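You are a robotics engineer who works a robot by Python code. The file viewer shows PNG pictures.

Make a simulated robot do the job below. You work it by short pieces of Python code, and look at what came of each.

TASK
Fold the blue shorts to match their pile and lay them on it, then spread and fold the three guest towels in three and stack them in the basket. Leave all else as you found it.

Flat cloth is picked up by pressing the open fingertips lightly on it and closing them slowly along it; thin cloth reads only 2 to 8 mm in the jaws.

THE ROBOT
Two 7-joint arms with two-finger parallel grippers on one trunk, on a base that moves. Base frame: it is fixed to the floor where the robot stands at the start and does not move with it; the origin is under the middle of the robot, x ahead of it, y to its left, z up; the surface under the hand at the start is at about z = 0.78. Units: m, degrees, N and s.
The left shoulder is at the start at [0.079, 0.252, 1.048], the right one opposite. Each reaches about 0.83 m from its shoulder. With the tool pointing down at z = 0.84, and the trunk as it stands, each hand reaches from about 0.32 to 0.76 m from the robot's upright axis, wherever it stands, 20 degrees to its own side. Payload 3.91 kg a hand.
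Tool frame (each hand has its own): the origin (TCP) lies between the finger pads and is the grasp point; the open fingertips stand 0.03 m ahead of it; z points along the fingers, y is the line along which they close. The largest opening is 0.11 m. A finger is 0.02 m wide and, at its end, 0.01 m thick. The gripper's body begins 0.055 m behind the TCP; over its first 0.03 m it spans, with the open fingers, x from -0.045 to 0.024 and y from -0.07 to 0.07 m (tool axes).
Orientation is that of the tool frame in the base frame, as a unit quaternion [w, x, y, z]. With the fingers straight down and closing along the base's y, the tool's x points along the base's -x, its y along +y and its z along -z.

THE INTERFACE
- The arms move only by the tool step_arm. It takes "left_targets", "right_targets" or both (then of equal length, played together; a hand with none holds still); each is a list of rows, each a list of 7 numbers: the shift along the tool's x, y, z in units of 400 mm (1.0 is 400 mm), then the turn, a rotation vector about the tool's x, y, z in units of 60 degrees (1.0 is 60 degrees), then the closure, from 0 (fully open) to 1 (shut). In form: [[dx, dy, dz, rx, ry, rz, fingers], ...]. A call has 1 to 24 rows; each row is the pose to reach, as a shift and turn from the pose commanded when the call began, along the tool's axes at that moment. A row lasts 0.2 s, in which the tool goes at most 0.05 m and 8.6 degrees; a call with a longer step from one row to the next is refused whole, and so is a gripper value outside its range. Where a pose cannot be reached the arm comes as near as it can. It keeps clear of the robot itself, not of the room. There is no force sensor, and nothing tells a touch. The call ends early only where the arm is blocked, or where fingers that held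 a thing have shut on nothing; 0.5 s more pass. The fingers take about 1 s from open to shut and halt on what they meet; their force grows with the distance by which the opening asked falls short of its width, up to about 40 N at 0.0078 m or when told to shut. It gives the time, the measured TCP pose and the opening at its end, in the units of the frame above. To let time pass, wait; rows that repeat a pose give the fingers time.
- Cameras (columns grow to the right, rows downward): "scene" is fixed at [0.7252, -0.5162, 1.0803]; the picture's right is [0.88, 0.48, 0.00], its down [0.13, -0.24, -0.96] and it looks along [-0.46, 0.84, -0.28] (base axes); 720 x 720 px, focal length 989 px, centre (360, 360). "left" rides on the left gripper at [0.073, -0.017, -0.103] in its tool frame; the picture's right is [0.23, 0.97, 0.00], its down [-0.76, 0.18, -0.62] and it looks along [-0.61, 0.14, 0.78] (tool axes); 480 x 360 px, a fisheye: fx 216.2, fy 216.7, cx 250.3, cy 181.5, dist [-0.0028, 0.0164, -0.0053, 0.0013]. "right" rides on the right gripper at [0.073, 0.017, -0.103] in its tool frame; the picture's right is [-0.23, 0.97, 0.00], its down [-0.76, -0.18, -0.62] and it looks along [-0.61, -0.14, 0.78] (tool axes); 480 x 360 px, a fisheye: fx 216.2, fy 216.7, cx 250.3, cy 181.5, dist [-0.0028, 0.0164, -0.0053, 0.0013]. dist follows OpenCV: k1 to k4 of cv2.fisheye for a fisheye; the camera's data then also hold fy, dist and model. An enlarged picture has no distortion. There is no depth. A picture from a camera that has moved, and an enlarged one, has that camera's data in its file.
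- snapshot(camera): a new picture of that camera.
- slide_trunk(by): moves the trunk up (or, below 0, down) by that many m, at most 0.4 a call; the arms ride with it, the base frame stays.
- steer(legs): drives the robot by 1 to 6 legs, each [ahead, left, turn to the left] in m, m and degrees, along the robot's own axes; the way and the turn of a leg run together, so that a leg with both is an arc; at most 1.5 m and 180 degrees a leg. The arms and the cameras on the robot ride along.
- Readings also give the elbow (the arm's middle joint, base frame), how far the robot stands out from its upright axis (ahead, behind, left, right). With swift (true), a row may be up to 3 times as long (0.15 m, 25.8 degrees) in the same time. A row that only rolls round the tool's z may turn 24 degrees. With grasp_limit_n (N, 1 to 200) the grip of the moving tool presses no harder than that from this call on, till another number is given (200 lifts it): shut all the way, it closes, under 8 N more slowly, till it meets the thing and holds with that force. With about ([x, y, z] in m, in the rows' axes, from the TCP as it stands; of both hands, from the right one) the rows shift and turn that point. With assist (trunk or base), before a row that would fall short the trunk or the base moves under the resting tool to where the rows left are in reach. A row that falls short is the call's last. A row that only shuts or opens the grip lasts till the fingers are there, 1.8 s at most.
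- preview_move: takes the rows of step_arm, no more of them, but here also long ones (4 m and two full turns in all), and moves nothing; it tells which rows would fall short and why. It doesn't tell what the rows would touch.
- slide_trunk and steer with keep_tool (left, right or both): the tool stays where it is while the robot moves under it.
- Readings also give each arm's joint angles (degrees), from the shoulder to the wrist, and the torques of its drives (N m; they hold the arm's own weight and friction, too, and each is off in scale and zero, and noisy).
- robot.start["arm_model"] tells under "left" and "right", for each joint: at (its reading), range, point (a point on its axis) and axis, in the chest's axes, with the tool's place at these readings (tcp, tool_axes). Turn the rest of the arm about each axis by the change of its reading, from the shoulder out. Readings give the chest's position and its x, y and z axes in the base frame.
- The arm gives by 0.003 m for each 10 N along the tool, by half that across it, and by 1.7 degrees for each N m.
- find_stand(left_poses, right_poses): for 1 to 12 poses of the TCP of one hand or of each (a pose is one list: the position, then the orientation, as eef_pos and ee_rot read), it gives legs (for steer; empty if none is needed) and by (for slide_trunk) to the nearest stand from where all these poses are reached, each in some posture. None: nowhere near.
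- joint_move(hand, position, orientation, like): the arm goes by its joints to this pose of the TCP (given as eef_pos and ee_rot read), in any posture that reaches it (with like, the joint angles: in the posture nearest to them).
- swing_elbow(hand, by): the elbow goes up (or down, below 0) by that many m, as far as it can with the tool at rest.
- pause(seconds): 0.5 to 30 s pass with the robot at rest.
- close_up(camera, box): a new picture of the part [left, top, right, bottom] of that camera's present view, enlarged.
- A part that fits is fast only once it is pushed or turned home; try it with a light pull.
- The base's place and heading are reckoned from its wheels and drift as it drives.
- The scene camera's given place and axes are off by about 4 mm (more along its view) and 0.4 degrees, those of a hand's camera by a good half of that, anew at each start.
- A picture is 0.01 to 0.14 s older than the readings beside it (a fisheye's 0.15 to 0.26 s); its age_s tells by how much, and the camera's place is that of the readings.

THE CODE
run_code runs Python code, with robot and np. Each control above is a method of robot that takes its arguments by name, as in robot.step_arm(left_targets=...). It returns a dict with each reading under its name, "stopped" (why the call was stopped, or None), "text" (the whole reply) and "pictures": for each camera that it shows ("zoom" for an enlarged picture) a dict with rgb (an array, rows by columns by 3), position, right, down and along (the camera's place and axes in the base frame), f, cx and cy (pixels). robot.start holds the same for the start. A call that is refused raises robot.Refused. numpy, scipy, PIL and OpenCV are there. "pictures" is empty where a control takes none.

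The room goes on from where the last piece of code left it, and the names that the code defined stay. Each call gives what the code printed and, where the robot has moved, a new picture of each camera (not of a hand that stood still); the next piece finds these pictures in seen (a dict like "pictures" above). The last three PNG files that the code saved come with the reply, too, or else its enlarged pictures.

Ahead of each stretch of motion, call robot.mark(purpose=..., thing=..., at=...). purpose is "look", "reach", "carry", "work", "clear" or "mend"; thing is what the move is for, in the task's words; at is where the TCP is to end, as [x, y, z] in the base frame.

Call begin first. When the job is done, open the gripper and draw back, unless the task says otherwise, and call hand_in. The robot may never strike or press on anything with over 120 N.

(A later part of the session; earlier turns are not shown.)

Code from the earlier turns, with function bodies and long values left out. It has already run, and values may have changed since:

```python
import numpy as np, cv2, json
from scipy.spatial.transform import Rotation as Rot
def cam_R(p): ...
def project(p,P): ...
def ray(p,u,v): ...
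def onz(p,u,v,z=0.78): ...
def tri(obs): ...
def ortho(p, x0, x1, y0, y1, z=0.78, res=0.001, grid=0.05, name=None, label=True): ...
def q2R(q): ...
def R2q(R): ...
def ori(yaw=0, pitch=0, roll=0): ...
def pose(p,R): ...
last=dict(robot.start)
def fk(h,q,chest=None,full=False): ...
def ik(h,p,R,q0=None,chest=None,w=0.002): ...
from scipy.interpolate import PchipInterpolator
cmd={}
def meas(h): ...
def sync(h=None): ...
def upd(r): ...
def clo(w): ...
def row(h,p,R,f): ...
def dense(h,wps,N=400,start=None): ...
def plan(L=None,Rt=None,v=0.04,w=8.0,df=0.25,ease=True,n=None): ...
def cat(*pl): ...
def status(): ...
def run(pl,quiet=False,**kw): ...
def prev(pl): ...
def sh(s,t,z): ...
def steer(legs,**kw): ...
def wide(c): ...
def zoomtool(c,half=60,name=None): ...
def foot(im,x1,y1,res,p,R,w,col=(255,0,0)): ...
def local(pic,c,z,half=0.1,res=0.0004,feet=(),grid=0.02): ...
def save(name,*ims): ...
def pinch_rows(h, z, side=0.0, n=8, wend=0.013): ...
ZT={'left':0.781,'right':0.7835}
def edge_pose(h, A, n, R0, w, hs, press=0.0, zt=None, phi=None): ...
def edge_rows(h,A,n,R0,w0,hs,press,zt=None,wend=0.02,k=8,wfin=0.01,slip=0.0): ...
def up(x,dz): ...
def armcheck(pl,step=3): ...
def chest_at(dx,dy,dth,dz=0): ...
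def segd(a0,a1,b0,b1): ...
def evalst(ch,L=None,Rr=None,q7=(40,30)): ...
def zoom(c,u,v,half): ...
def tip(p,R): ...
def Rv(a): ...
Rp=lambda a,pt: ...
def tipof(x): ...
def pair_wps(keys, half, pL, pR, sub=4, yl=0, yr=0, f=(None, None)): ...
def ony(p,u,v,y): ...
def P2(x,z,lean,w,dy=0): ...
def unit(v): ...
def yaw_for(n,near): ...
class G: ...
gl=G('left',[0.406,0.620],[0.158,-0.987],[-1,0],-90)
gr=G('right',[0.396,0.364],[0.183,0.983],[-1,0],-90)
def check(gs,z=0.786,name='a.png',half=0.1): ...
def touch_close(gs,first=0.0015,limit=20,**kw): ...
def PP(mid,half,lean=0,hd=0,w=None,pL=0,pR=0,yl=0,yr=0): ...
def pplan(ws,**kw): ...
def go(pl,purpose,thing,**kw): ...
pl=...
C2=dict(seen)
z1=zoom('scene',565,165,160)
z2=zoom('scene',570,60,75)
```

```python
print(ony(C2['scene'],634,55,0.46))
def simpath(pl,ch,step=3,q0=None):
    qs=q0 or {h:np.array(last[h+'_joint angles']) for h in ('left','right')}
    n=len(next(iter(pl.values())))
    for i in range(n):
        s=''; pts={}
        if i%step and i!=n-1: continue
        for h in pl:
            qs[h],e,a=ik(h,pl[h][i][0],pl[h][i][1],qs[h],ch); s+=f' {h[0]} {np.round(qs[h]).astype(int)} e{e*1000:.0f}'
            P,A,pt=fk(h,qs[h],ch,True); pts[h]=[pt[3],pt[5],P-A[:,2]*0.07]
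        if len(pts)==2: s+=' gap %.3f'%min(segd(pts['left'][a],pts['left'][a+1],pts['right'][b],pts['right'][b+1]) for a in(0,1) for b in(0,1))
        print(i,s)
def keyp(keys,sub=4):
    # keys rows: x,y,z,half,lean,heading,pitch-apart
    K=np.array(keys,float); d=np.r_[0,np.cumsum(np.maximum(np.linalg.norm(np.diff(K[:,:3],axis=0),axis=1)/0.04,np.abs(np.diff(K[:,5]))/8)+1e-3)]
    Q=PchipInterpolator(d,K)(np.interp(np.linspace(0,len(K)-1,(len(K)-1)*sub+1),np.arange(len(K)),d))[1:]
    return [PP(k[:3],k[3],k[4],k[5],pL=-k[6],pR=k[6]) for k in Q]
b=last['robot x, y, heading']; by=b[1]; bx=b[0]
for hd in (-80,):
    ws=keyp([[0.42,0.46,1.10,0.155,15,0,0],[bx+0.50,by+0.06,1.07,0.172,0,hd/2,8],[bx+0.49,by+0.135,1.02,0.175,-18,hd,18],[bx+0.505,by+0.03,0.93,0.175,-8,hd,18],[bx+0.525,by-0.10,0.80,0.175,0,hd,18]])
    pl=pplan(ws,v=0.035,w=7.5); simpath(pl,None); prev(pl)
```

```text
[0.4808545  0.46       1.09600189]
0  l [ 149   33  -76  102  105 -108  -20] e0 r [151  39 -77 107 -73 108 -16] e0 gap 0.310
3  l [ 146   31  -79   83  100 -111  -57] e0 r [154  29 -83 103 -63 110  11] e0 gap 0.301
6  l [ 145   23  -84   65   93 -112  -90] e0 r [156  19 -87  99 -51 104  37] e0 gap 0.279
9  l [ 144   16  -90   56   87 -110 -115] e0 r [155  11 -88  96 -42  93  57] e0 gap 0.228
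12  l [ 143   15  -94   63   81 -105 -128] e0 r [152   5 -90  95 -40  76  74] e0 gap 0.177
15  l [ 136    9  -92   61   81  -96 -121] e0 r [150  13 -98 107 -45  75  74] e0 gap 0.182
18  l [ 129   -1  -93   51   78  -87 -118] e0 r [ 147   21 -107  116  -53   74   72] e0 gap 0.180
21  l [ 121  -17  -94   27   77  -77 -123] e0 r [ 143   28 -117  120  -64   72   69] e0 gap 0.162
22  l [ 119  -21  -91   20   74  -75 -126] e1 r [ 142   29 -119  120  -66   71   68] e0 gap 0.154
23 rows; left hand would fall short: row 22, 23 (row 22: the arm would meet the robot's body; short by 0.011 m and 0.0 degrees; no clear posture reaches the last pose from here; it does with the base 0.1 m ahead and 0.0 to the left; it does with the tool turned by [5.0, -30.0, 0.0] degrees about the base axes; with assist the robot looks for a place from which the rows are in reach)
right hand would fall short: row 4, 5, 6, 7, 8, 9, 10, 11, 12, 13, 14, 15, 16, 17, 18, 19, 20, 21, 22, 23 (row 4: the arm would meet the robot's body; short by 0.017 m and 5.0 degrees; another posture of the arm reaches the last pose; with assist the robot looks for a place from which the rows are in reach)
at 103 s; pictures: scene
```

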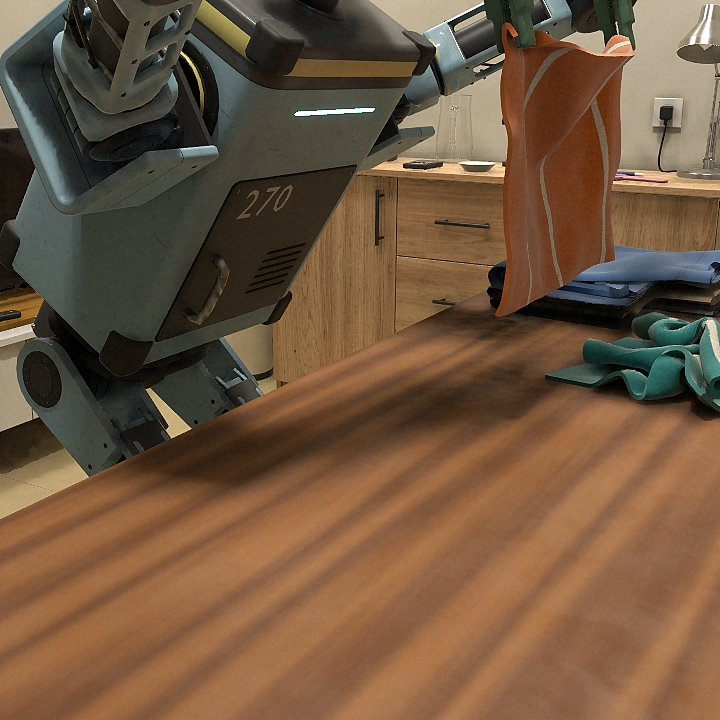

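```python
def keyp(keys,sub=4):
    # keys rows: x,y,z,half,lean,heading,left fingers outward,right fingers outward
    K=np.array(keys,float); d=np.r_[0,np.cumsum(np.maximum(np.linalg.norm(np.diff(K[:,:3],axis=0),axis=1)/0.04,np.abs(np.diff(K[:,5]))/8)+1e-3)]
    Q=PchipInterpolator(d,K)(np.interp(np.linspace(0,len(K)-1,(len(K)-1)*sub+1),np.arange(len(K)),d))[1:]
    return [PP(k[:3],k[3],k[4],k[5],pL=-k[6],pR=k[7]) for k in Q]
for hd,cx,oL,oR in ((-75,0.49,22,10),(-80,0.485,24,10),(-85,0.485,25,12)):
    dv=np.array([np.cos(np.radians(hd)),np.sin(np.radians(hd))]); c=np.array([bx+cx,by+0.05])
    s0=c-dv*0.125; s1=c-dv*0.02; s2=c+dv*0.115
    ws=keyp([[0.42,0.46,1.10,0.155,15,0,0,0],[bx+0.49,by+0.03,1.06,0.17,14,hd*0.3,8,-6],[bx+0.48,by+0.11,1.045,0.174,-3,hd*0.7,18,-3],[*s0,1.02,0.175,-20,hd,oL,oR],[*s1,0.945,0.175,-10,hd,oL,oR],[*s2,0.80,0.175,0,hd,oL,oR]])
    pl=pplan(ws,v=0.035,w=7.5); print(hd,cx); simpath(pl,None,4); prev(pl)
```

```text
-75 0.49
0  l [ 149   33  -76  104  104 -107  -18] e0 r [151  40 -77 108 -73 106 -16] e0 gap 0.315
4  l [ 144   36  -82   92   93 -104  -62] e0 r [154  30 -81 117 -69  99  27] e0 gap 0.323
8  l [ 145   28  -89   77   87 -107  -97] e0 r [155  15 -83 110 -56  89  60] e0 gap 0.287
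12  l [ 145   26  -95   81   80 -107 -119] e0 r [150   3 -85 102 -49  72  81] e0 gap 0.212
16  l [ 136   15  -94   74   78  -95 -109] e0 r [148  15 -94 116 -56  74  79] e0 gap 0.216
20  l [ 125    2  -96   60   73  -82 -105] e0 r [ 142   25 -108  124  -70   73   76] e0 gap 0.212
22  l [ 121   -3  -97   51   71  -77 -106] e0 r [ 139   27 -113  125  -76   71   75] e0 gap 0.208
23 rows; right hand would fall short: row 3, 4, 5, 6, 7, 8, 9, 10, 11, 12, 13, 14, 15, 16, 17, 18, 19, 20, 21, 22, 23 (row 3: the arm would meet the robot's body; short by 0.007 m and 2.0 degrees; another posture of the arm reaches the last pose; with assist the robot looks for a place from which the rows are in reach)
-80 0.485
0  l [ 149   33  -76  104  104 -107  -19] e0 r [151  40 -77 108 -73 106 -16] e0 gap 0.315
4  l [ 144   36  -82   91   93 -103  -64] e0 r [154  30 -82 117 -68  99  29] e0 gap 0.324
8  l [ 144   27  -88   76   87 -106 -100] e0 r [157  14 -83 110 -56  88  63] e0 gap 0.286
12  l [ 145   25  -95   81   79 -104 -121] e0 r [152   1 -85 100 -50  72  85] e0 gap 0.204
16  l [ 136   15  -94   77   76  -93 -111] e0 r [149  12 -95 115 -56  72  86] e0 gap 0.206
20  l [ 125    3  -96   64   71  -81 -106] e0 r [ 144   22 -109  125  -69   69   84] e0 gap 0.204
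22  l [ 121   -3  -97   57   69  -76 -106] e0 r [ 141   25 -114  127  -76   68   83] e0 gap 0.201
23 rows; right hand would fall short: row 3, 4, 5, 6, 7, 8, 9, 10, 11, 12, 13, 14, 15, 16, 17, 18, 19, 20, 21, 22, 23 (row 3: the arm would meet the robot's body; short by 0.011 m and 3.0 degrees; another posture of the arm reaches the last pose; with assist the robot looks for a place from which the rows are in reach)
-85 0.485
0  l [ 149   33  -76  104  104 -107  -19] e0 r [151  40 -77 108 -73 106 -16] e0 gap 0.315
4  l [ 144   36  -82   91   93 -103  -64] e0 r [154  31 -81 118 -68  99  29] e0 gap 0.326
8  l [ 144   27  -87   76   88 -105  -99] e0 r [158  15 -83 111 -56  89  64] e0 gap 0.291
12  l [ 145   24  -93   78   80 -102 -123] e0 r [154   1 -85  98 -50  75  85] e0 gap 0.204
16  l [ 138   17  -94   79   76  -93 -117] e0 r [149   8 -93 109 -53  71  90] e0 gap 0.189
20  l [ 128    5  -95   70   71  -82 -109] e0 r [ 145   18 -105  122  -63   69   89] e0 gap 0.191
23  l [ 121   -3  -97   59   68  -75 -107] e0 r [ 141   23 -115  127  -73   66   89] e0 gap 0.188
24 rows; right hand would fall short: row 3, 4, 5, 6, 7, 8, 9, 10, 11, 12, 13, 14, 15, 16, 17, 18, 19, 20, 21, 22, 23, 24 (row 3: the arm would meet the robot's body; short by 0.011 m and 3.0 degrees; another posture of the arm reaches the last pose; with assist the robot looks for a place from which the rows are in reach)
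at 103 s; pictures: scene
```

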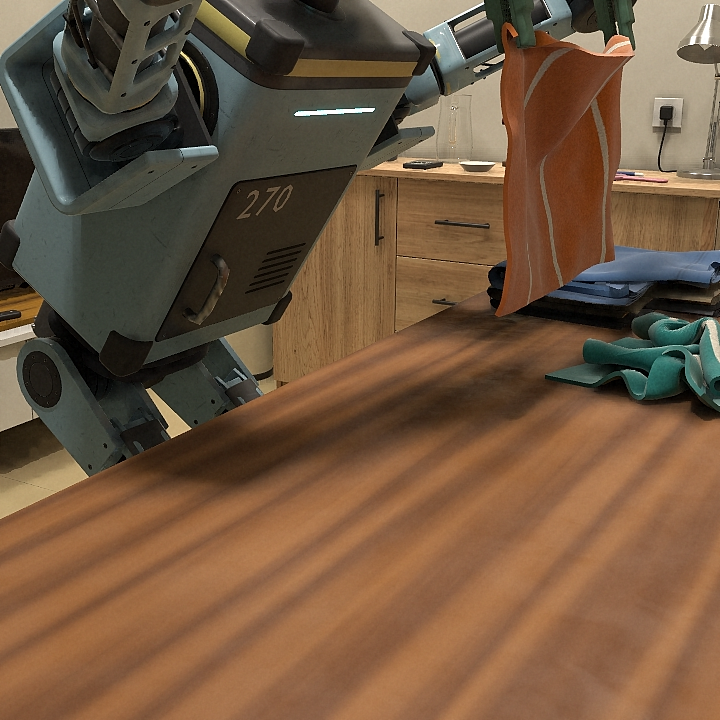

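```python
p0,R0_,f0=cmd['right']
def pv(wp):
    pl=plan(None,wp,v=0.03); n=len(pl['right']); r=robot.preview_move(right_targets=[row('right',*x) for x in pl['right'][:24]]); print(n,r['text'][:60],'...',r['text'][r['text'].find('(row'):][:110]); 
Rz=lambda a: Rot.from_euler('z',a,degrees=True)
pv([(p0,Rz(-60)*R0_)])
pv([(p0+[0,0.15,0],R0_)])
pv([(p0+[-0.05,0,0],R0_)])
pv([(p0+[0,0,-0.1],R0_)])
pv([(p0+[0,0.2,-0.1],R0_)])
pv([(p0+[0,0,-0.08],R0_),(p0+[-0.05,0.2,-0.08],Rz(-50)*R0_)])
pv([(p0+[0.05,0.05,-0.06],R0_),(p0+[0.0,0.25,-0.08],Rz(-50)*R0_)])
print([ (np.round(x[0],3)) for x in pl['right'][:5]])
```

```text
9 every row is in reach ... h
6 right hand would fall short: row 4, 5, 6 (row 4: the arm wou ... (row 4: the arm would meet the robot's body; short by 0.021 m and 0.0 degrees; the last pose is in reach with 
2 every row is in reach ... h
5 every row is in reach ... h
9 right hand would fall short: row 3, 4, 5, 6, 7, 8, 9 (row 3: ... (row 3: the arm would meet the robot's body; short by 0.014 m and 0.0 degrees; another posture of the arm reac
12 every row is in reach ... h
12 right hand would fall short: row 10, 11, 12 (row 10: the arm ... (row 10: the arm would meet the other arm; short by 0.021 m and 4.0 degrees; the last pose is in reach with th
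[array([0.408, 0.31 , 1.123]), array([0.399, 0.323, 1.111]), array([0.385, 0.34 , 1.099]), array([0.367, 0.363, 1.09 ]), array([0.348, 0.389, 1.086])]
at 103 s; pictures: scene
```

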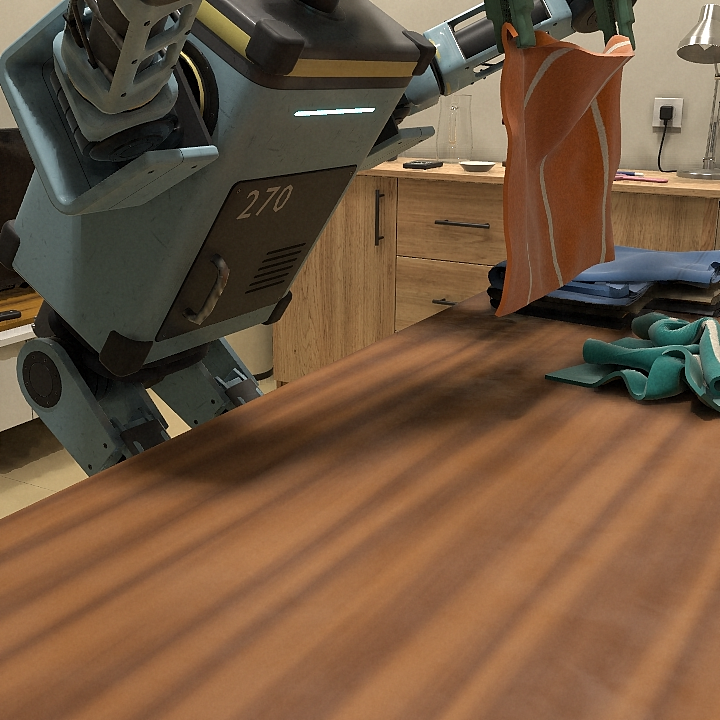

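```python
def laykeys(c,hd,half,oL,oR,start,H=0.228,trav=0.24):
    dv=np.array([np.cos(np.radians(hd)),np.sin(np.radians(hd))]); c=np.array(c)
    s0=c-dv*trav/2; zt=0.782; sg=np.sign(hd)
    oa,ob=(oL,oR)
    return [start,[c[0]-0.005,c[1]+sg*0.05,zt+H+0.035,half-0.005,14,hd*0.15,oa*0.2,ob*0.2],[c[0]-0.005,c[1]-sg*0.05,zt+H+0.018,half,-3,hd*0.65,oa*0.7,ob*0.5],
            [*s0,zt+H+0.005,half,-20,hd,oa,ob],[*(s0+dv*0.09),zt+H*0.76,half,-12,hd,oa,ob],[*(s0+dv*trav),zt+0.018,half,0,hd,oa,ob]]
for hd,cx,oL,oR in ((-80,0.49,24,12),(-87,0.49,26,14)):
    ws=keyp(laykeys([bx+cx,by+0.05],hd,0.173,oL,oR,[0.42,0.46,1.10,0.155,15,0,0,0]))
    pl=pplan(ws,v=0.035,w=7.5); print(hd,cx); simpath(pl,None,4); prev(pl)
```

```text
-80 0.49
0  l [ 149   33  -76  105  104 -107  -17] e0 r [150  40 -78 109 -74 107 -17] e0 gap 0.311
4  l [ 143   36  -82   95   94 -104  -55] e0 r [152  29 -85 113 -67 104  20] e0 gap 0.293
8  l [ 143   28  -88   77   88 -106  -93] e0 r [153  15 -86 106 -53  94  52] e0 gap 0.262
12  l [ 144   24  -94   78   81 -104 -118] e0 r [152   4 -87  99 -47  77  77] e0 gap 0.205
16  l [ 138   16  -95   77   77  -96 -114] e0 r [149  11 -94 110 -52  71  82] e0 gap 0.194
20  l [ 128    4  -95   66   73  -84 -107] e0 r [ 145   21 -106  122  -63   70   80] e0 gap 0.193
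23  l [ 121   -4  -97   54   69  -75 -107] e0 r [ 141   25 -115  125  -73   68   79] e0 gap 0.189
24 rows; right hand would fall short: row 4, 5, 6, 7, 8, 9, 10, 11, 12, 13, 14, 15, 16, 17 (row 4: the arm would meet the robot's body; short by 0.022 m and 5.0 degrees; another posture of the arm reaches the last pose; with assist the robot looks for a place from which the rows are in reach)
-87 0.49
0  l [ 149   33  -76  105  104 -107  -17] e0 r [150  40 -78 109 -74 107 -17] e0 gap 0.310
4  l [ 143   35  -83   94   94 -104  -57] e0 r [153  29 -85 114 -66 104  23] e0 gap 0.288
8  l [ 143   27  -88   77   87 -105  -95] e0 r [154  14 -87 105 -52  94  56] e0 gap 0.254
12  l [ 144   23  -94   77   80 -101 -121] e0 r [153   2 -88  96 -46  77  79] e0 gap 0.189
16  l [ 138   16  -95   78   76  -93 -119] e0 r [150   7 -94 106 -50  69  87] e0 gap 0.173
20  l [ 128    4  -96   69   71  -82 -110] e0 r [ 147   18 -107  120  -59   67   87] e0 gap 0.175
23  l [ 121   -4  -97   59   67  -73 -108] e0 r [ 143   22 -117  125  -69   64   87] e0 gap 0.172
24 rows; right hand would fall short: row 4, 5, 6, 7, 8, 9, 10, 11, 12, 13, 14, 15, 16, 17, 18 (row 4: the arm would meet the robot's body; short by 0.028 m and 7.0 degrees; another posture of the arm reaches the last pose; with assist the robot looks for a place from which the rows are in reach)
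at 103 s; pictures: scene
```

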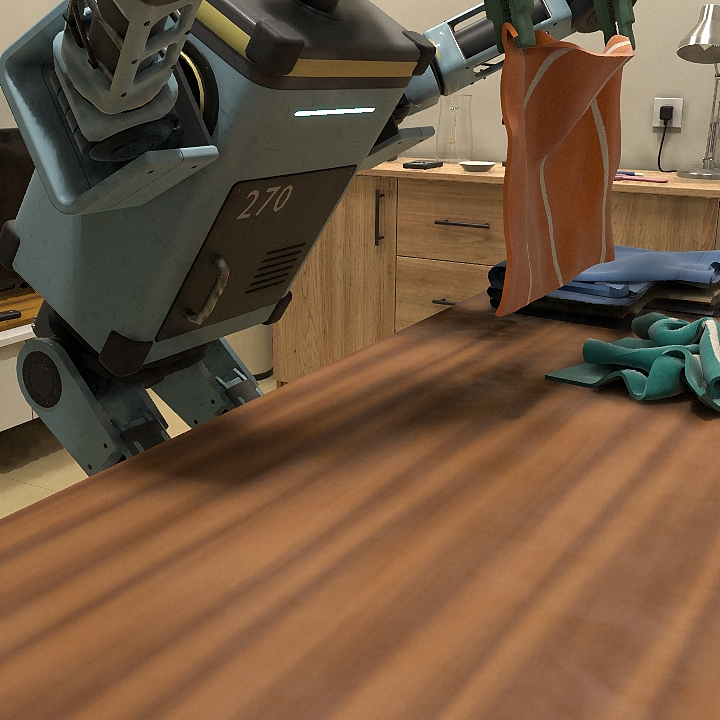

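```python
import re
def firstfail(L,Rr):
    a={}
    if L: a['left_targets']=[row('left',*x) for x in L]
    if Rr: a['right_targets']=[row('right',*x) for x in Rr]
    t=robot.preview_move(**a)['text']; m=re.search(r'\(row (\d+): ([^;]*); short by ([\d.]+)',t)
    return (int(m.group(1))-1,m.group(2),float(m.group(3))) if m else None
Rb=ori(-170)
for xr in (0.36,0.40,0.44,0.48):
  for yr in (-0.1,0.0,0.08):
    zs=list(np.arange(0.90,1.17,0.015))
    Rr=[(np.array([bx+0.5,by-0.2,0.9]),ori(-130),1.0)]+[(np.array([bx+xr,by+yr,z]),Rb,1.0) for z in zs]
    L=[(np.array([bx+0.5,by+0.4,1.0]),cmd['left'][1],1.0)]*len(Rr)
    f=firstfail(L,Rr); print(xr,yr,None if f is None else (round(Rr[f[0]][0][2]+0.19,3),f[1],f[2]))
```

```text
0.36 -0.1 (np.float64(1.24), "the arm would meet the robot's body", 0.01)
0.36 0.0 (np.float64(1.24), "the arm would meet the robot's body", 0.012)
0.36 0.08 (np.float64(1.24), "the arm would meet the robot's body", 0.005)
0.4 -0.1 (np.float64(1.27), "the arm would meet the robot's body", 0.014)
0.4 0.0 (np.float64(1.27), "the arm would meet the robot's body", 0.007)
0.4 0.08 (np.float64(1.285), "the arm would meet the robot's body", 0.007)
0.44 -0.1 None
0.44 0.0 (np.float64(1.33), "the arm would meet the robot's body", 0.011)
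0.44 0.08 (np.float64(1.33), "the arm would meet the robot's body", 0.008)
0.48 -0.1 None
0.48 0.0 None
0.48 0.08 (np.float64(1.345), "the arm would meet the robot's body", 0.008)
at 103 s; pictures: scene
```

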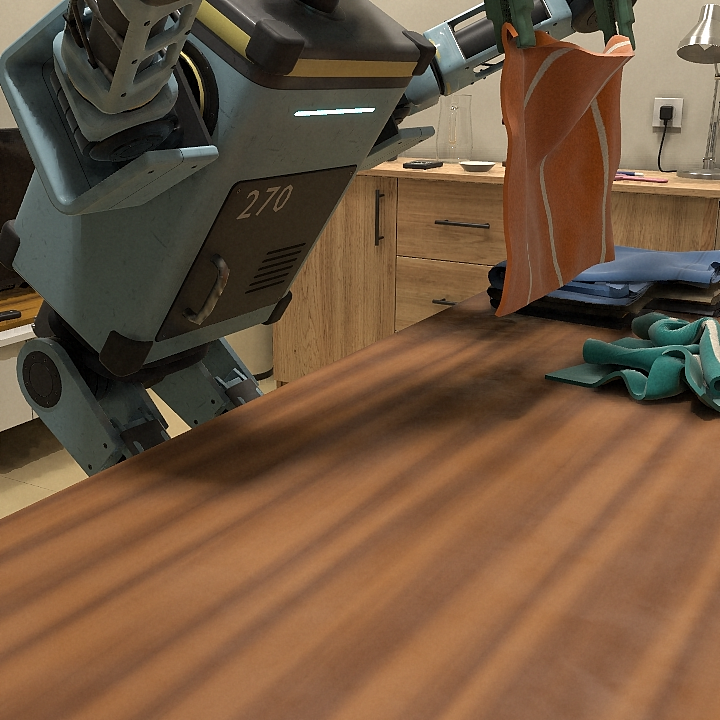

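```python
def laykeys(c,hd,half,oL,oR,start,H=0.228,trav=0.24):
    dv=np.array([np.cos(np.radians(hd)),np.sin(np.radians(hd))]); c=np.array(c)
    s0=c-dv*trav/2; zt=0.782; sg=np.sign(hd)
    oa,ob=(oL,oR)
    return [start,[c[0]+0.01,c[1]+sg*0.06,zt+H+0.035,half-0.005,10,hd*0.12,oa*0.2,ob*0.2],[c[0]+0.015,c[1]-sg*0.03,zt+H+0.014,half,-5,hd*0.62,oa*0.7,ob*0.6],
            [*s0,zt+H+0.003,half,-20,hd,oa,ob],[*(s0+dv*0.09),zt+H*0.76,half,-12,hd,oa,ob],[*(s0+dv*trav),zt+0.018,half,0,hd,oa,ob]]
for hd,cx,oL,oR in ((-80,0.52,27,16),(-85,0.52,27,16)):
    ws=keyp(laykeys([bx+cx,by+0.06],hd,0.173,oL,oR,[0.42,0.46,1.10,0.155,15,0,0,0]))
    pl=pplan(ws,v=0.035,w=7.5); print(hd,cx); simpath(pl,None,4); prev(pl)
```

```text
-80 0.52
0  l [ 149   32  -77  103  104 -107  -16] e0 r [150  40 -78 106 -75 107 -20] e0 gap 0.310
4  l [ 143   30  -84   84   95 -107  -52] e0 r [147  30 -84 100 -74 107  -2] e0 gap 0.291
8  l [ 143   21  -91   63   87 -105  -93] e0 r [149  18 -87  96 -57 103  35] e0 gap 0.249
12  l [ 144   20  -97   66   80 -101 -119] e0 r [148   5 -87  90 -47  88  63] e0 gap 0.188
16  l [ 141   19  -98   74   76  -94 -120] e0 r [146   5 -91  97 -48  77  76] e0 gap 0.165
20  l [ 131    6  -97   64   73  -83 -112] e0 r [ 143   17 -101  110  -57   77   74] e0 gap 0.165
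24  l [ 121   -6  -99   47   69  -71 -111] e0 r [ 137   23 -113  114  -68   74   72] e0 gap 0.158
25 rows; every row is in reach
-85 0.52
0  l [ 149   32  -77  103  104 -107  -17] e0 r [150  40 -78 106 -75 107 -20] e0 gap 0.310
4  l [ 143   30  -84   83   95 -107  -53] e0 r [147  30 -85 100 -73 107   0] e0 gap 0.291
8  l [ 143   20  -91   63   87 -105  -95] e0 r [149  17 -88  97 -57 102  37] e0 gap 0.249
12  l [ 143   18  -96   63   80  -99 -122] e0 r [148   4 -88  90 -47  87  66] e0 gap 0.183
16  l [ 141   18  -97   73   76  -92 -125] e0 r [147   3 -91  94 -48  75  81] e0 gap 0.156
20  l [ 131    6  -97   64   73  -82 -116] e0 r [ 144   15 -102  110  -56   74   80] e0 gap 0.159
24  l [ 121   -6  -98   50   69  -70 -113] e0 r [ 138   22 -113  116  -67   71   78] e0 gap 0.153
25 rows; every row is in reach
at 103 s; pictures: scene
```

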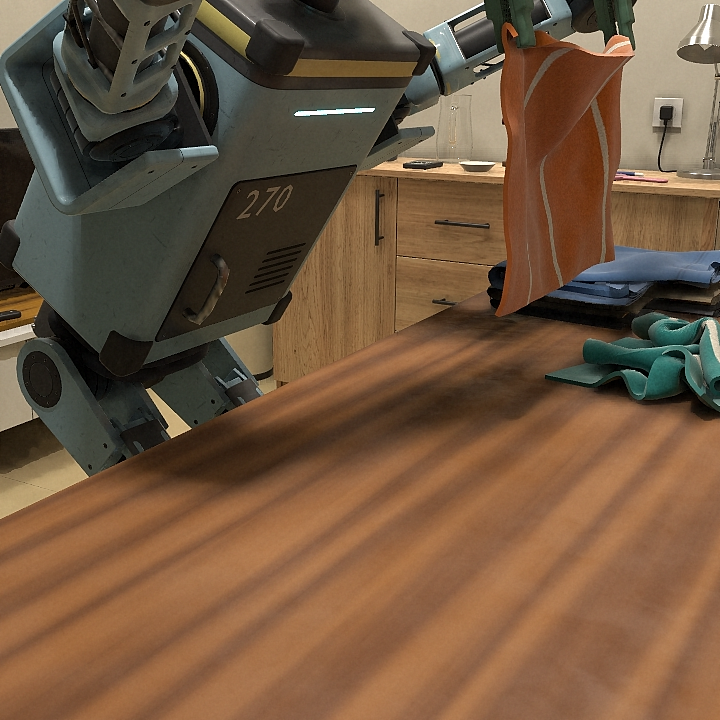

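```python
def drive_to(x,y,th=0.0):
    b=last['robot x, y, heading']; d=Rot.from_euler('z',-b[2],degrees=True).apply([x-b[0],y-b[1],0])
    dth=th-b[2]
    return steer([[float(d[0]),float(d[1]),float(dth if abs(dth)>1.5 else 0)]])
robot.mark(purpose='carry',thing='orange guest towel',at=[0.66,0.04,0.83])
drive_to(-0.04,0.08)
bx,by,_=last['robot x, y, heading']
tL,tR=tipof(cmd['left']),tipof(cmd['right']); M=(tL+tR)/2; hd0=np.degrees(np.arctan2(-(tL-tR)[0],(tL-tR)[1])); print(M,hd0)
K=laykeys([bx+0.52,by+0.06],-86,0.174,27,16,[*M,0.155,15,hd0,0,0])
```

```text
left [0.4143 0.1906 1.1292] err mm [0. 0. 0.] deg 0.0 w 0.0055 q [150.2, 31.8, -75.7, 104.4, 105.9, -107.3, -13.1]
right [ 0.4097 -0.1193  1.1285] err mm [0. 0. 0.] deg 0.0 w 0.0057 q [150.8, 40.6, -76.6, 106.9, -73.6, 107.3, -20.5]
t 107.2 base [-0.0477, 0.0757, -1.3] chest [0.0154, 0.0733, 1.0606]
[0.41972006 0.03556288 1.09986048] -0.8429386650152366
at 108 s; pictures: scene, right, left
```

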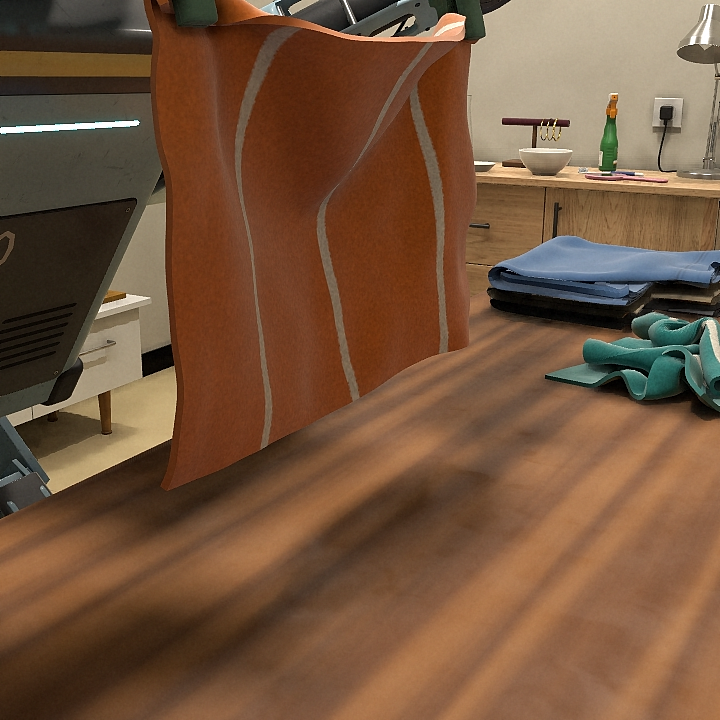

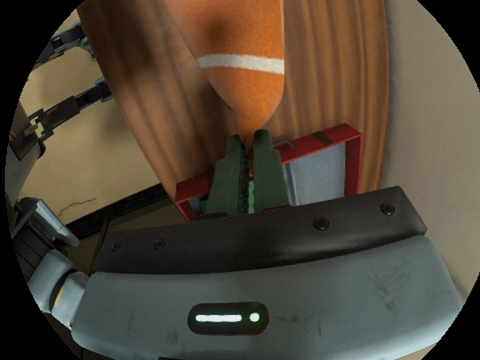

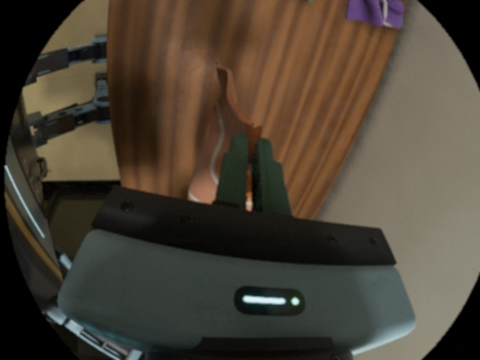

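```python
Sx=seen['scene']
c0=ony(Sx,163,488,-0.14); print(c0)
for z in (c0[2],c0[2]-0.004):
    P=np.array([onz(Sx,u,v,z) for u,v in ((163,488),(215,468),(264,447),(310,420),(356,398),(400,371),(443,352),(468,345))]); print(np.round(P,3).tolist(),np.round(np.cumsum(np.linalg.norm(np.diff(P,axis=0),axis=1)),3))
```

```text
[ 0.39766144 -0.14        0.86741427]
[[0.398, -0.14, 0.867], [0.405, -0.104, 0.867], [0.411, -0.064, 0.867], [0.41, -0.011, 0.867], [0.414, 0.042, 0.867], [0.412, 0.114, 0.867], [0.418, 0.177, 0.867], [0.427, 0.206, 0.867]] [0.037 0.077 0.131 0.184 0.255 0.318 0.349]
[[0.392, -0.133, 0.863], [0.399, -0.096, 0.863], [0.405, -0.056, 0.863], [0.404, -0.001, 0.863], [0.408, 0.053, 0.863], [0.406, 0.125, 0.863], [0.412, 0.19, 0.863], [0.422, 0.219, 0.863]] [0.037 0.079 0.133 0.187 0.26  0.324 0.355]
at 108 s; pictures: none, as the robot has not moved
```

```python
def moved(p,c_from,c_to,dth):
    Rz=Rot.from_euler('z',dth,degrees=True); q=dict(p)
    q['position']=Rz.apply(p['position']-c_from)+c_to
    for k in('right','down','along'): q[k]=Rz.apply(p[k])
    return q
zA=zoom('scene',310,170,170); save('a.png',zA['rgb'])
z2m=moved(z2,np.array([0.42,0.4593,1.1]),np.array([0.4197,0.0356,1.1]),-0.84)
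print('stripe1',tri([(Sx,288,27),(z2m,1085-726,231),(seen['right'],283,65)]))
print('mid',tri([(Sx,447,35),(z2m,1365-726,270)]))
print('stripe3',tri([(Sx,462,25),(z2m,1375-726,203)]))
print('right finger',tri([(Sx,216,24),(z2m,920-726,218)]),'left finger',tri([(Sx,485,37),(z2m,1400-726,238)]))
```

```text
stripe1 (array([ 0.44766602, -0.0727884 ,  1.10157441]), array([0.0072, 0.0032, 0.0045]))
mid (array([0.47388496, 0.04380471, 1.09822453]), array([0.0033, 0.0033]))
stripe3 (array([0.46344586, 0.09048731, 1.1089744 ]), array([0.0005, 0.0005]))
right finger (array([ 0.44118499, -0.13602182,  1.10125506]), array([0.0002, 0.0002])) left finger (array([0.45552053, 0.14892058, 1.10341126]), array([0.0006, 0.0006]))
at 108 s; pictures: a.png
```

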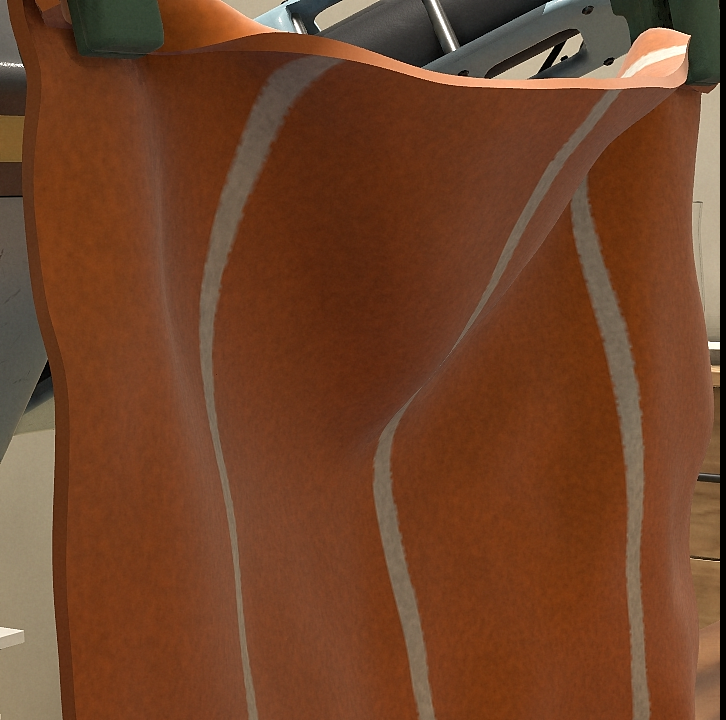

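```python
K=laykeys([bx+0.52,by+0.06],-86,0.1675,26,16,[*M,0.155,15,hd0,0,0],H=0.232,trav=0.245)
ws=keyp(K); pl=pplan(ws,v=0.036,w=7.9)
go(pl,'work','orange guest towel')
```

```text
25 rows; every row is in reach
left [0.6351 0.0251 0.8277] err mm [0.3 0.8 0.7] deg 0.3 w 0.0053 q [120.9, -3.8, -97.1, 53.6, 68.0, -71.9, -111.8]
right [0.3215 0.0019 0.8287] err mm [-0.5 -0.5 -0.1] deg 0.2 w 0.0047 q [138.7, 20.8, -113.7, 115.0, -66.8, 70.1, 78.1]
t 114.4 base [-0.0477, 0.0756, -1.3] chest [0.0154, 0.0735, 1.0604]
at 115 s; pictures: scene, right, left
```

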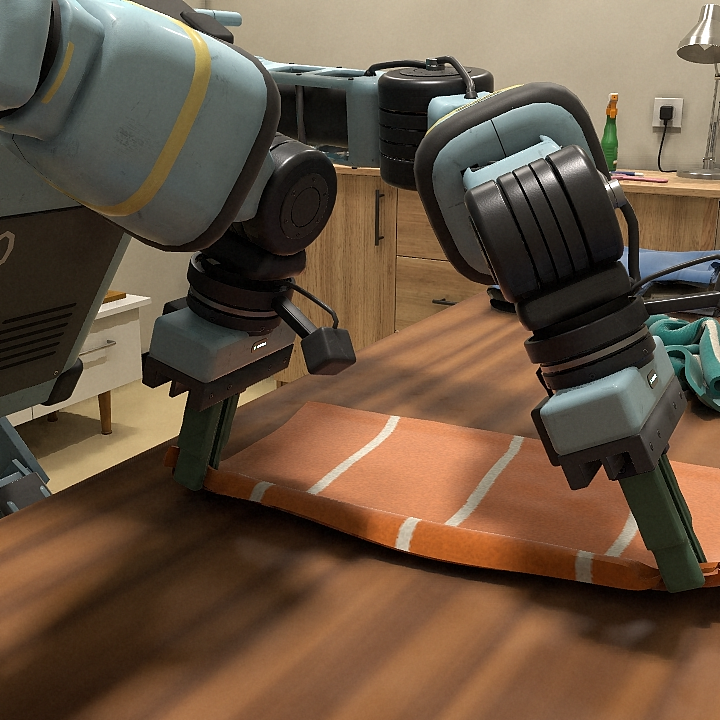

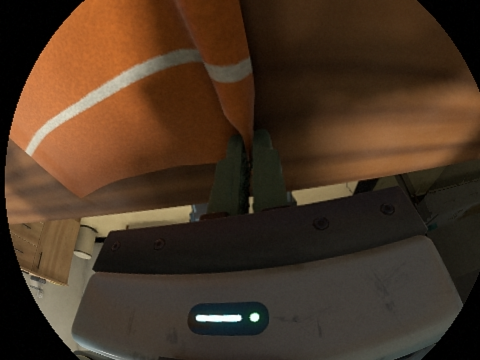

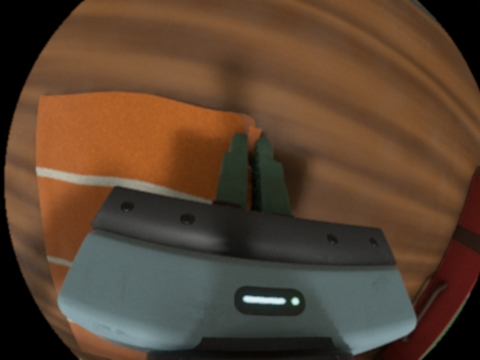

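```python
k=K[-1]; dv=np.array([np.cos(np.radians(-86)),np.sin(np.radians(-86))])
w1=PP([k[0]+dv[0]*0.012,k[1]+dv[1]*0.012,0.812],k[3],0,-86,w=0.056,pL=-26,pR=16)
w2=PP([k[0]+dv[0]*0.0,k[1]+dv[1]*0.0,0.865],k[3]-0.01,0,-84,w=0.056,pL=-20,pR=12)
L=[w1[0],w2[0],([0.46,0.17,0.94],ori(-125,-5)),([0.33,0.225,0.90],ori(-86))]
Rr=[w1[1],w2[1],([0.33,0.01,0.92],ori(-125,3)),([0.335,0.0,0.90],ori(-86))]
pl=plan(L,Rr,v=0.04,df=0.2)
go(pl,'clear','orange guest towel')
def maps(x0,x1,y0,y1,z=0.786,res=0.0009,name='a.png',cams=('left','right','scene')):
    ims=[]; out={}
    for c in cams:
        out[c]=robot.snapshot(camera=c)['pictures'][c]; ims.append(ortho(out[c],x0,x1,y0,y1,z=z,res=res))
    save(name,*ims); return out
D1=maps(0.2,0.78,-0.1,0.36)
```

```text
17 rows; every row is in reach
left [0.33   0.2257 0.8999] err mm [ 0.   0.7 -0.1] deg 0.2 w 0.0564 q [126.9, 45.0, -85.8, 133.1, 96.9, -93.1, 4.0]
right [ 3.346e-01 -4.000e-04  9.004e-01] err mm [-0.4 -0.4  0.4] deg 0.2 w 0.0559 q [139.6, 26.0, -99.1, 122.9, -78.2, 80.7, -0.8]
t 118.4 base [-0.0477, 0.0755, -1.3] chest [0.0155, 0.0735, 1.0606]
at 118 s; pictures: scene, right, left, a.png
```

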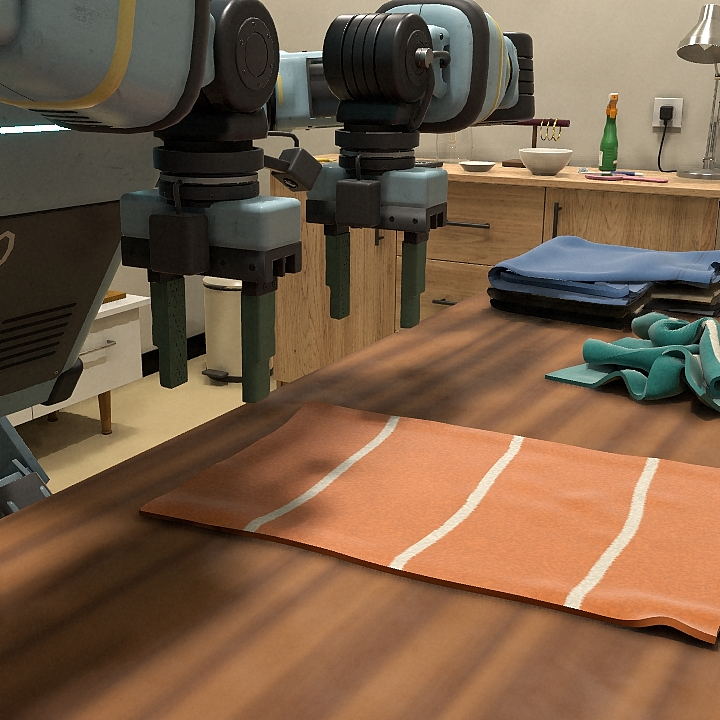

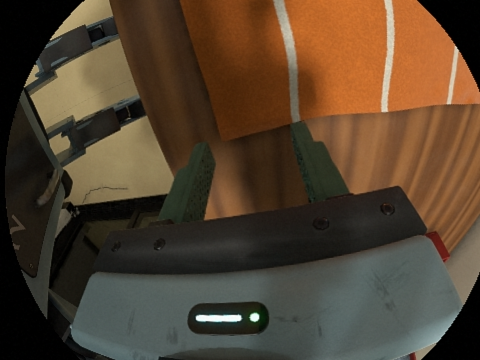

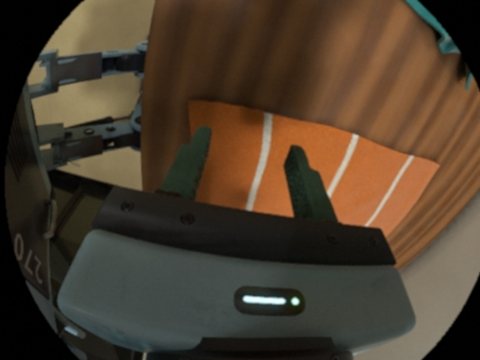

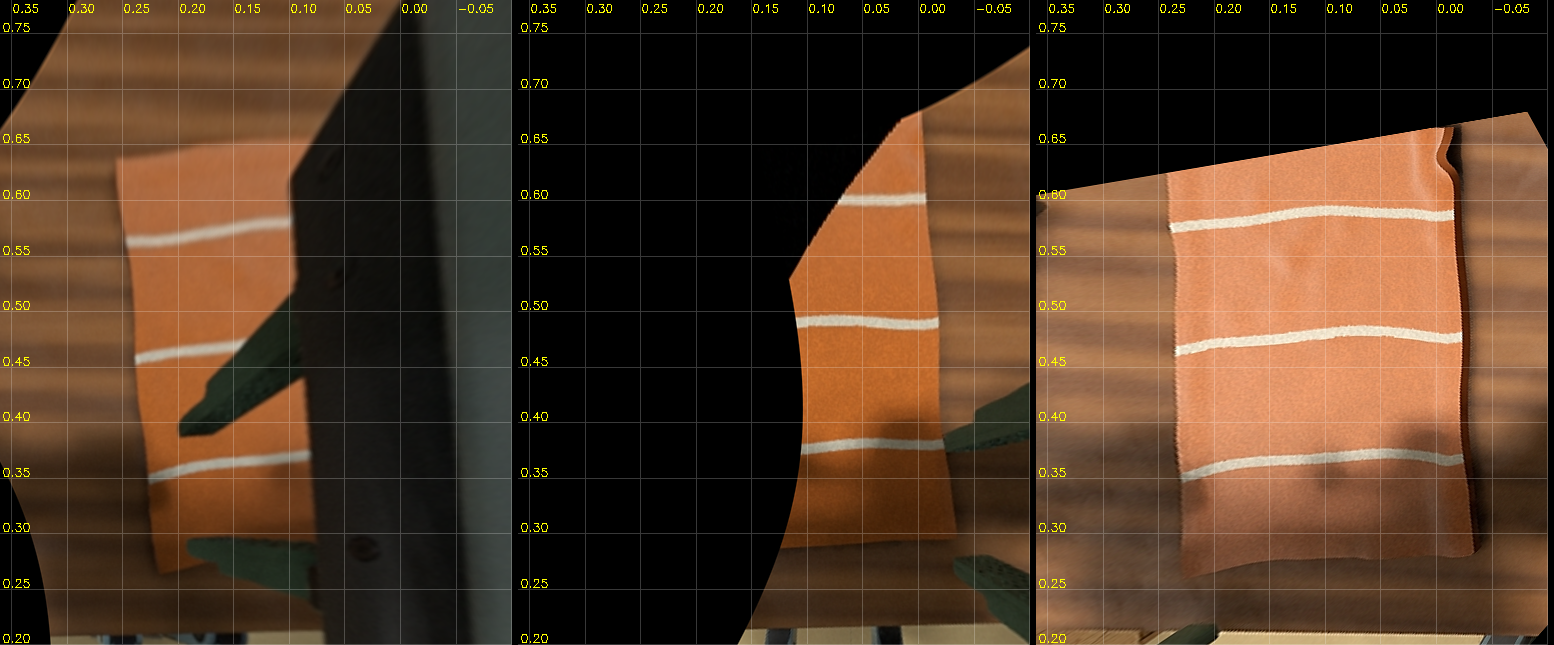

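```python
print(onz(D1['left'],188,100,0.786),onz(D1['right'],223,141,0.786),onz(D1['left'],440,165,0.786))
gl=G('left',[0.266,0.217],[0.11,-0.994],[1,0],-90,ins=0.022); gr=G('right',[0.296,-0.033],[-0.07,0.997],[1,0],-90,ins=0.022)
pl=plan([up(gl.e,0.025)],[up(gr.e,0.025)],v=0.03)
go(pl,'reach','orange guest towel'); check([gl,gr])
```

```text
[0.26382873 0.21739797 0.786     ] [ 0.29707183 -0.03477392  0.786     ] [0.63842618 0.25604279 0.786     ]
4 rows; every row is in reach
left [0.2771 0.1961 0.8383] err mm [-0.4 -0.   0.1] deg 0.2 w 0.0536 q [120.3, 37.6, -92.9, 142.8, 81.7, -90.5, 23.1]
right [ 0.3027 -0.0108  0.8409] err mm [-0.9 -0.4  0.2] deg 0.2 w 0.0559 q [135.6, 26.2, -106.0, 132.3, -91.9, 75.3, 9.7]
t 119.7 base [-0.0477, 0.0756, -1.3] chest [0.0154, 0.0735, 1.0613]
at 120 s; pictures: scene, right, left, a.png
```

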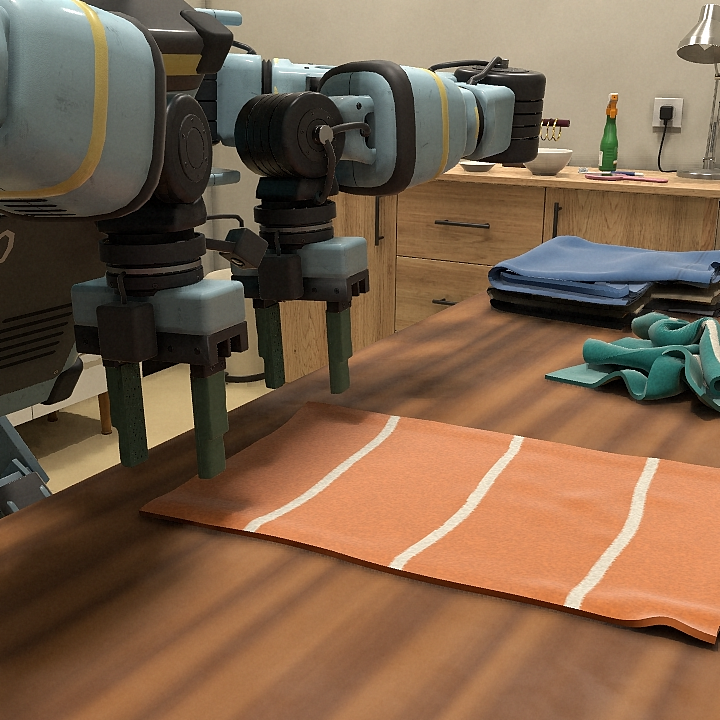

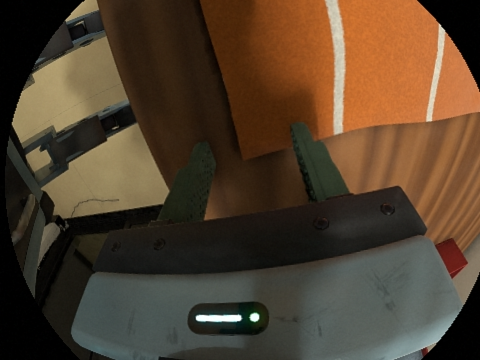

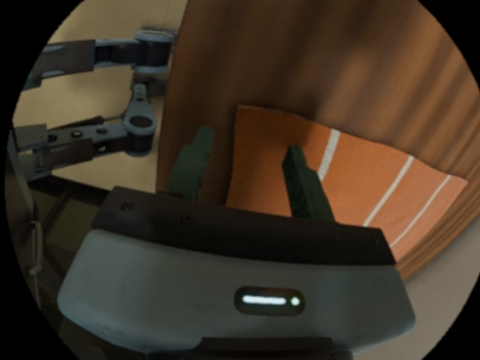

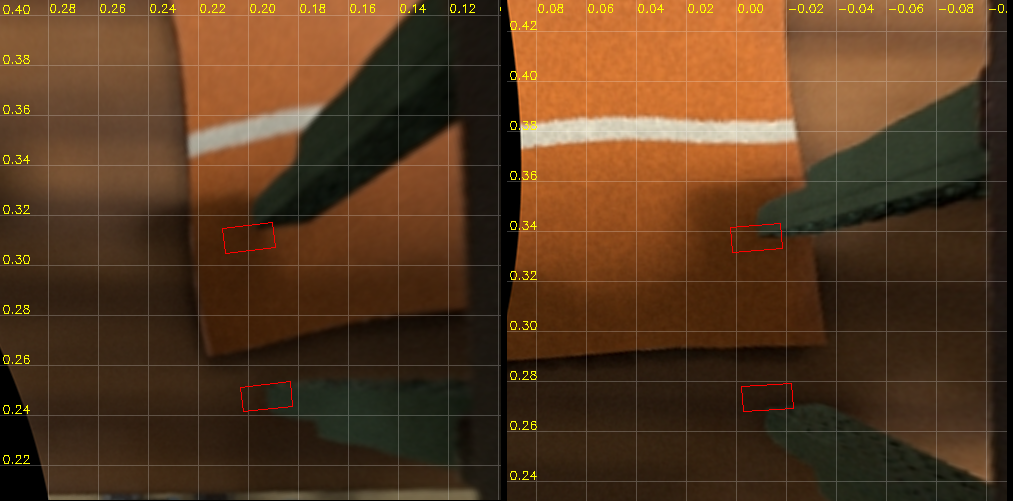

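```python
robot.mark(purpose='reach',thing='orange guest towel',at=[float(x) for x in gl.e[0]])
touch_close([gl,gr])
```

```text
left give mm 2.3 (free 0.1) press 0.4
right give mm 0.7 (free 0.2) press 3.3
left [0.2955 0.1979 0.814 ] err mm [ 0.3 -0.2  1.7] deg 0.1 w 0.0051 q [118.5, 37.6, -96.9, 141.8, 72.0, -90.3, 22.8]
right [ 0.3206 -0.0091  0.815 ] err mm [-0.7  0.1  3.1] deg 0.2 w 0.008 q [134.2, 24.9, -110.2, 131.5, -101.6, 73.4, 12.3]
t 123.2 base [-0.0477, 0.0756, -1.3] chest [0.0149, 0.0736, 1.0603]
at 123 s; pictures: scene, right, left
```

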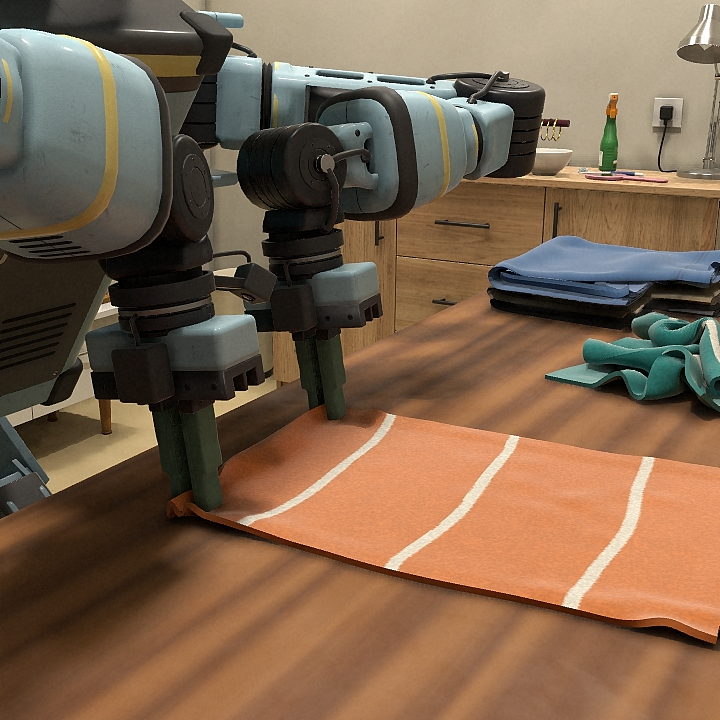

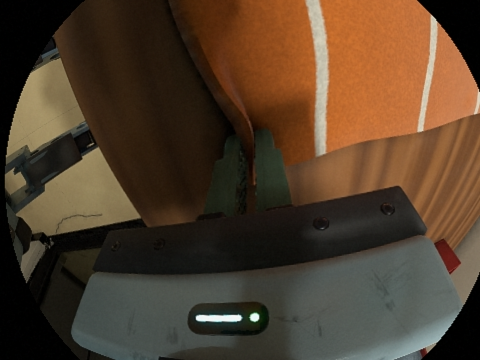

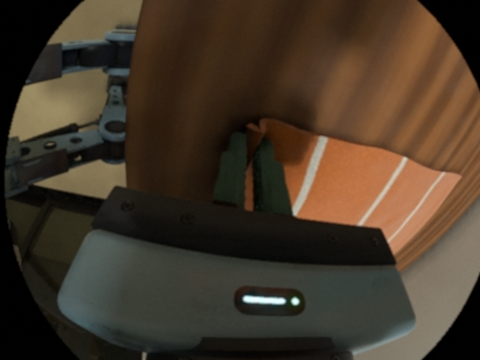

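```python
def arc_wps(gs,a,keys,t0=None,dl=None):
    # keys: (advance along a, fingertip height above the table, lean of the fingers toward a, opening or None)
    a3=np.r_[unit(a),0]; W={}
    for g in gs:
        p0=(t0[g.h] if t0 else tipof(cmd[g.h])).copy(); p0[2]=ZT[g.h]+0.001; W[g.h]=[]
        for k in keys:
            R=Rot.from_rotvec(np.cross(a3,[0,0,1])*np.radians(k[2]))*g.R0
            off=np.zeros(3) if dl is None else np.r_[dl[g.h],0]*k[0]/keys[-1][0]
            W[g.h].append((tip(p0+a3*k[0]+off+[0,0,k[1]],R),R,None if len(k)<4 or k[3] is None else clo(k[3])))
    return W
aa=unit([0.995,0.09]); T0={h:tipof(cmd[h]) for h in cmd}
W=arc_wps([gl,gr],aa,[(0.012,0.045,4),(0.068,0.088,-8),(0.128,0.066,-22),(0.163,0.022,-32)],T0)
pl=plan(W['left'],W['right'],v=0.022,w=6)
go(pl,'work','orange guest towel')
```

```text
13 rows; every row is in reach
left [0.4777 0.2153 0.8294] err mm [-0.3  0.6 -0. ] deg 0.1 w 0.0046 q [116.6, 25.6, -89.6, 72.6, 111.3, -104.7, -32.7]
right [0.5039 0.0075 0.8317] err mm [-0.2  0.2 -0.2] deg 0.2 w 0.0046 q [122.7, 1.4, -103.2, 46.0, -61.5, 105.7, -50.7]
t 126.4 base [-0.0477, 0.0756, -1.3] chest [0.0157, 0.0734, 1.0599]
at 127 s; pictures: scene, right, left
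```

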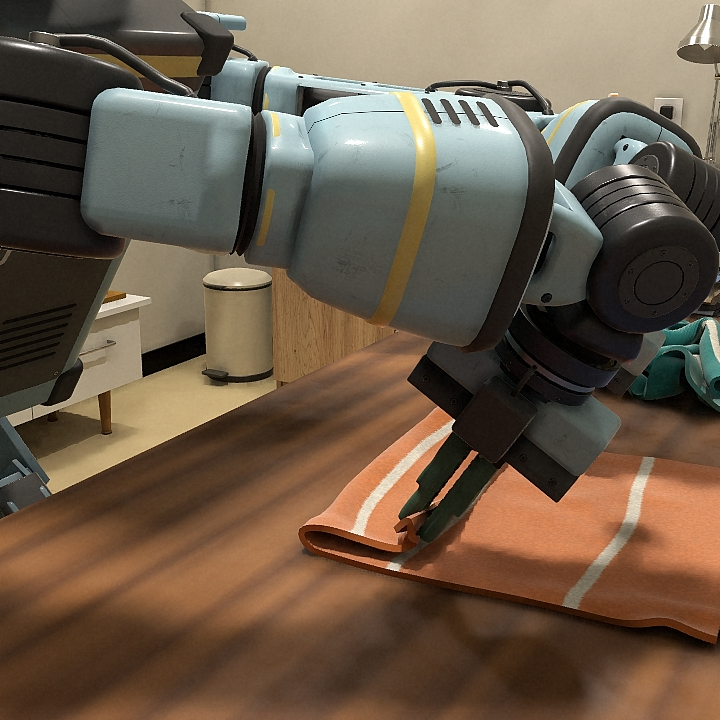

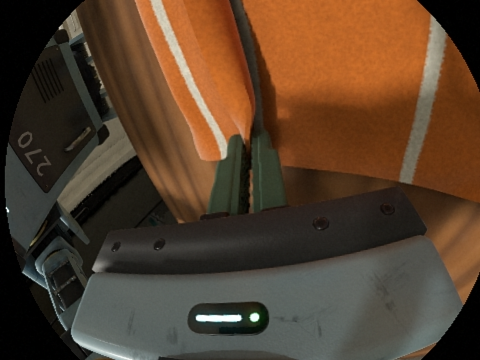

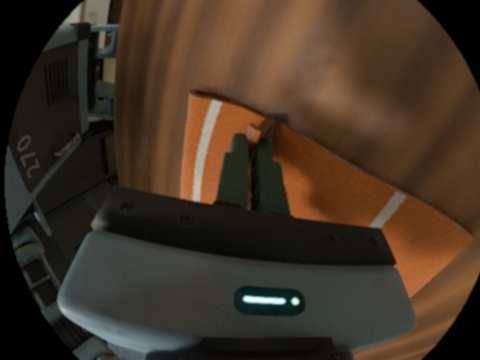

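```python
W=arc_wps([gl,gr],aa,[(0.180,0.026,-27,0.036),(0.215,0.030,-17,0.045),(0.25,0.085,-2,0.054)],T0)
pl=plan(W['left'],W['right'],v=0.025,w=7,df=0.17)
go(pl,'clear','orange guest towel')
D2=maps(0.3,0.8,-0.1,0.36)
```

```text
8 rows; every row is in reach
left [0.5496 0.2212 0.8974] err mm [-0.2 -0.   0.4] deg 0.2 w 0.0536 q [126.9, 28.5, -89.4, 80.2, 94.4, -94.1, -30.3]
right [0.5759 0.014  0.9002] err mm [-0.1  0.2  0.7] deg 0.2 w 0.0532 q [133.4, 6.3, -102.4, 57.4, -73.8, 87.7, -46.2]
t 130.0 base [-0.0477, 0.0756, -1.3] chest [0.0159, 0.0735, 1.0598]
at 130 s; pictures: scene, right, left, a.png
```

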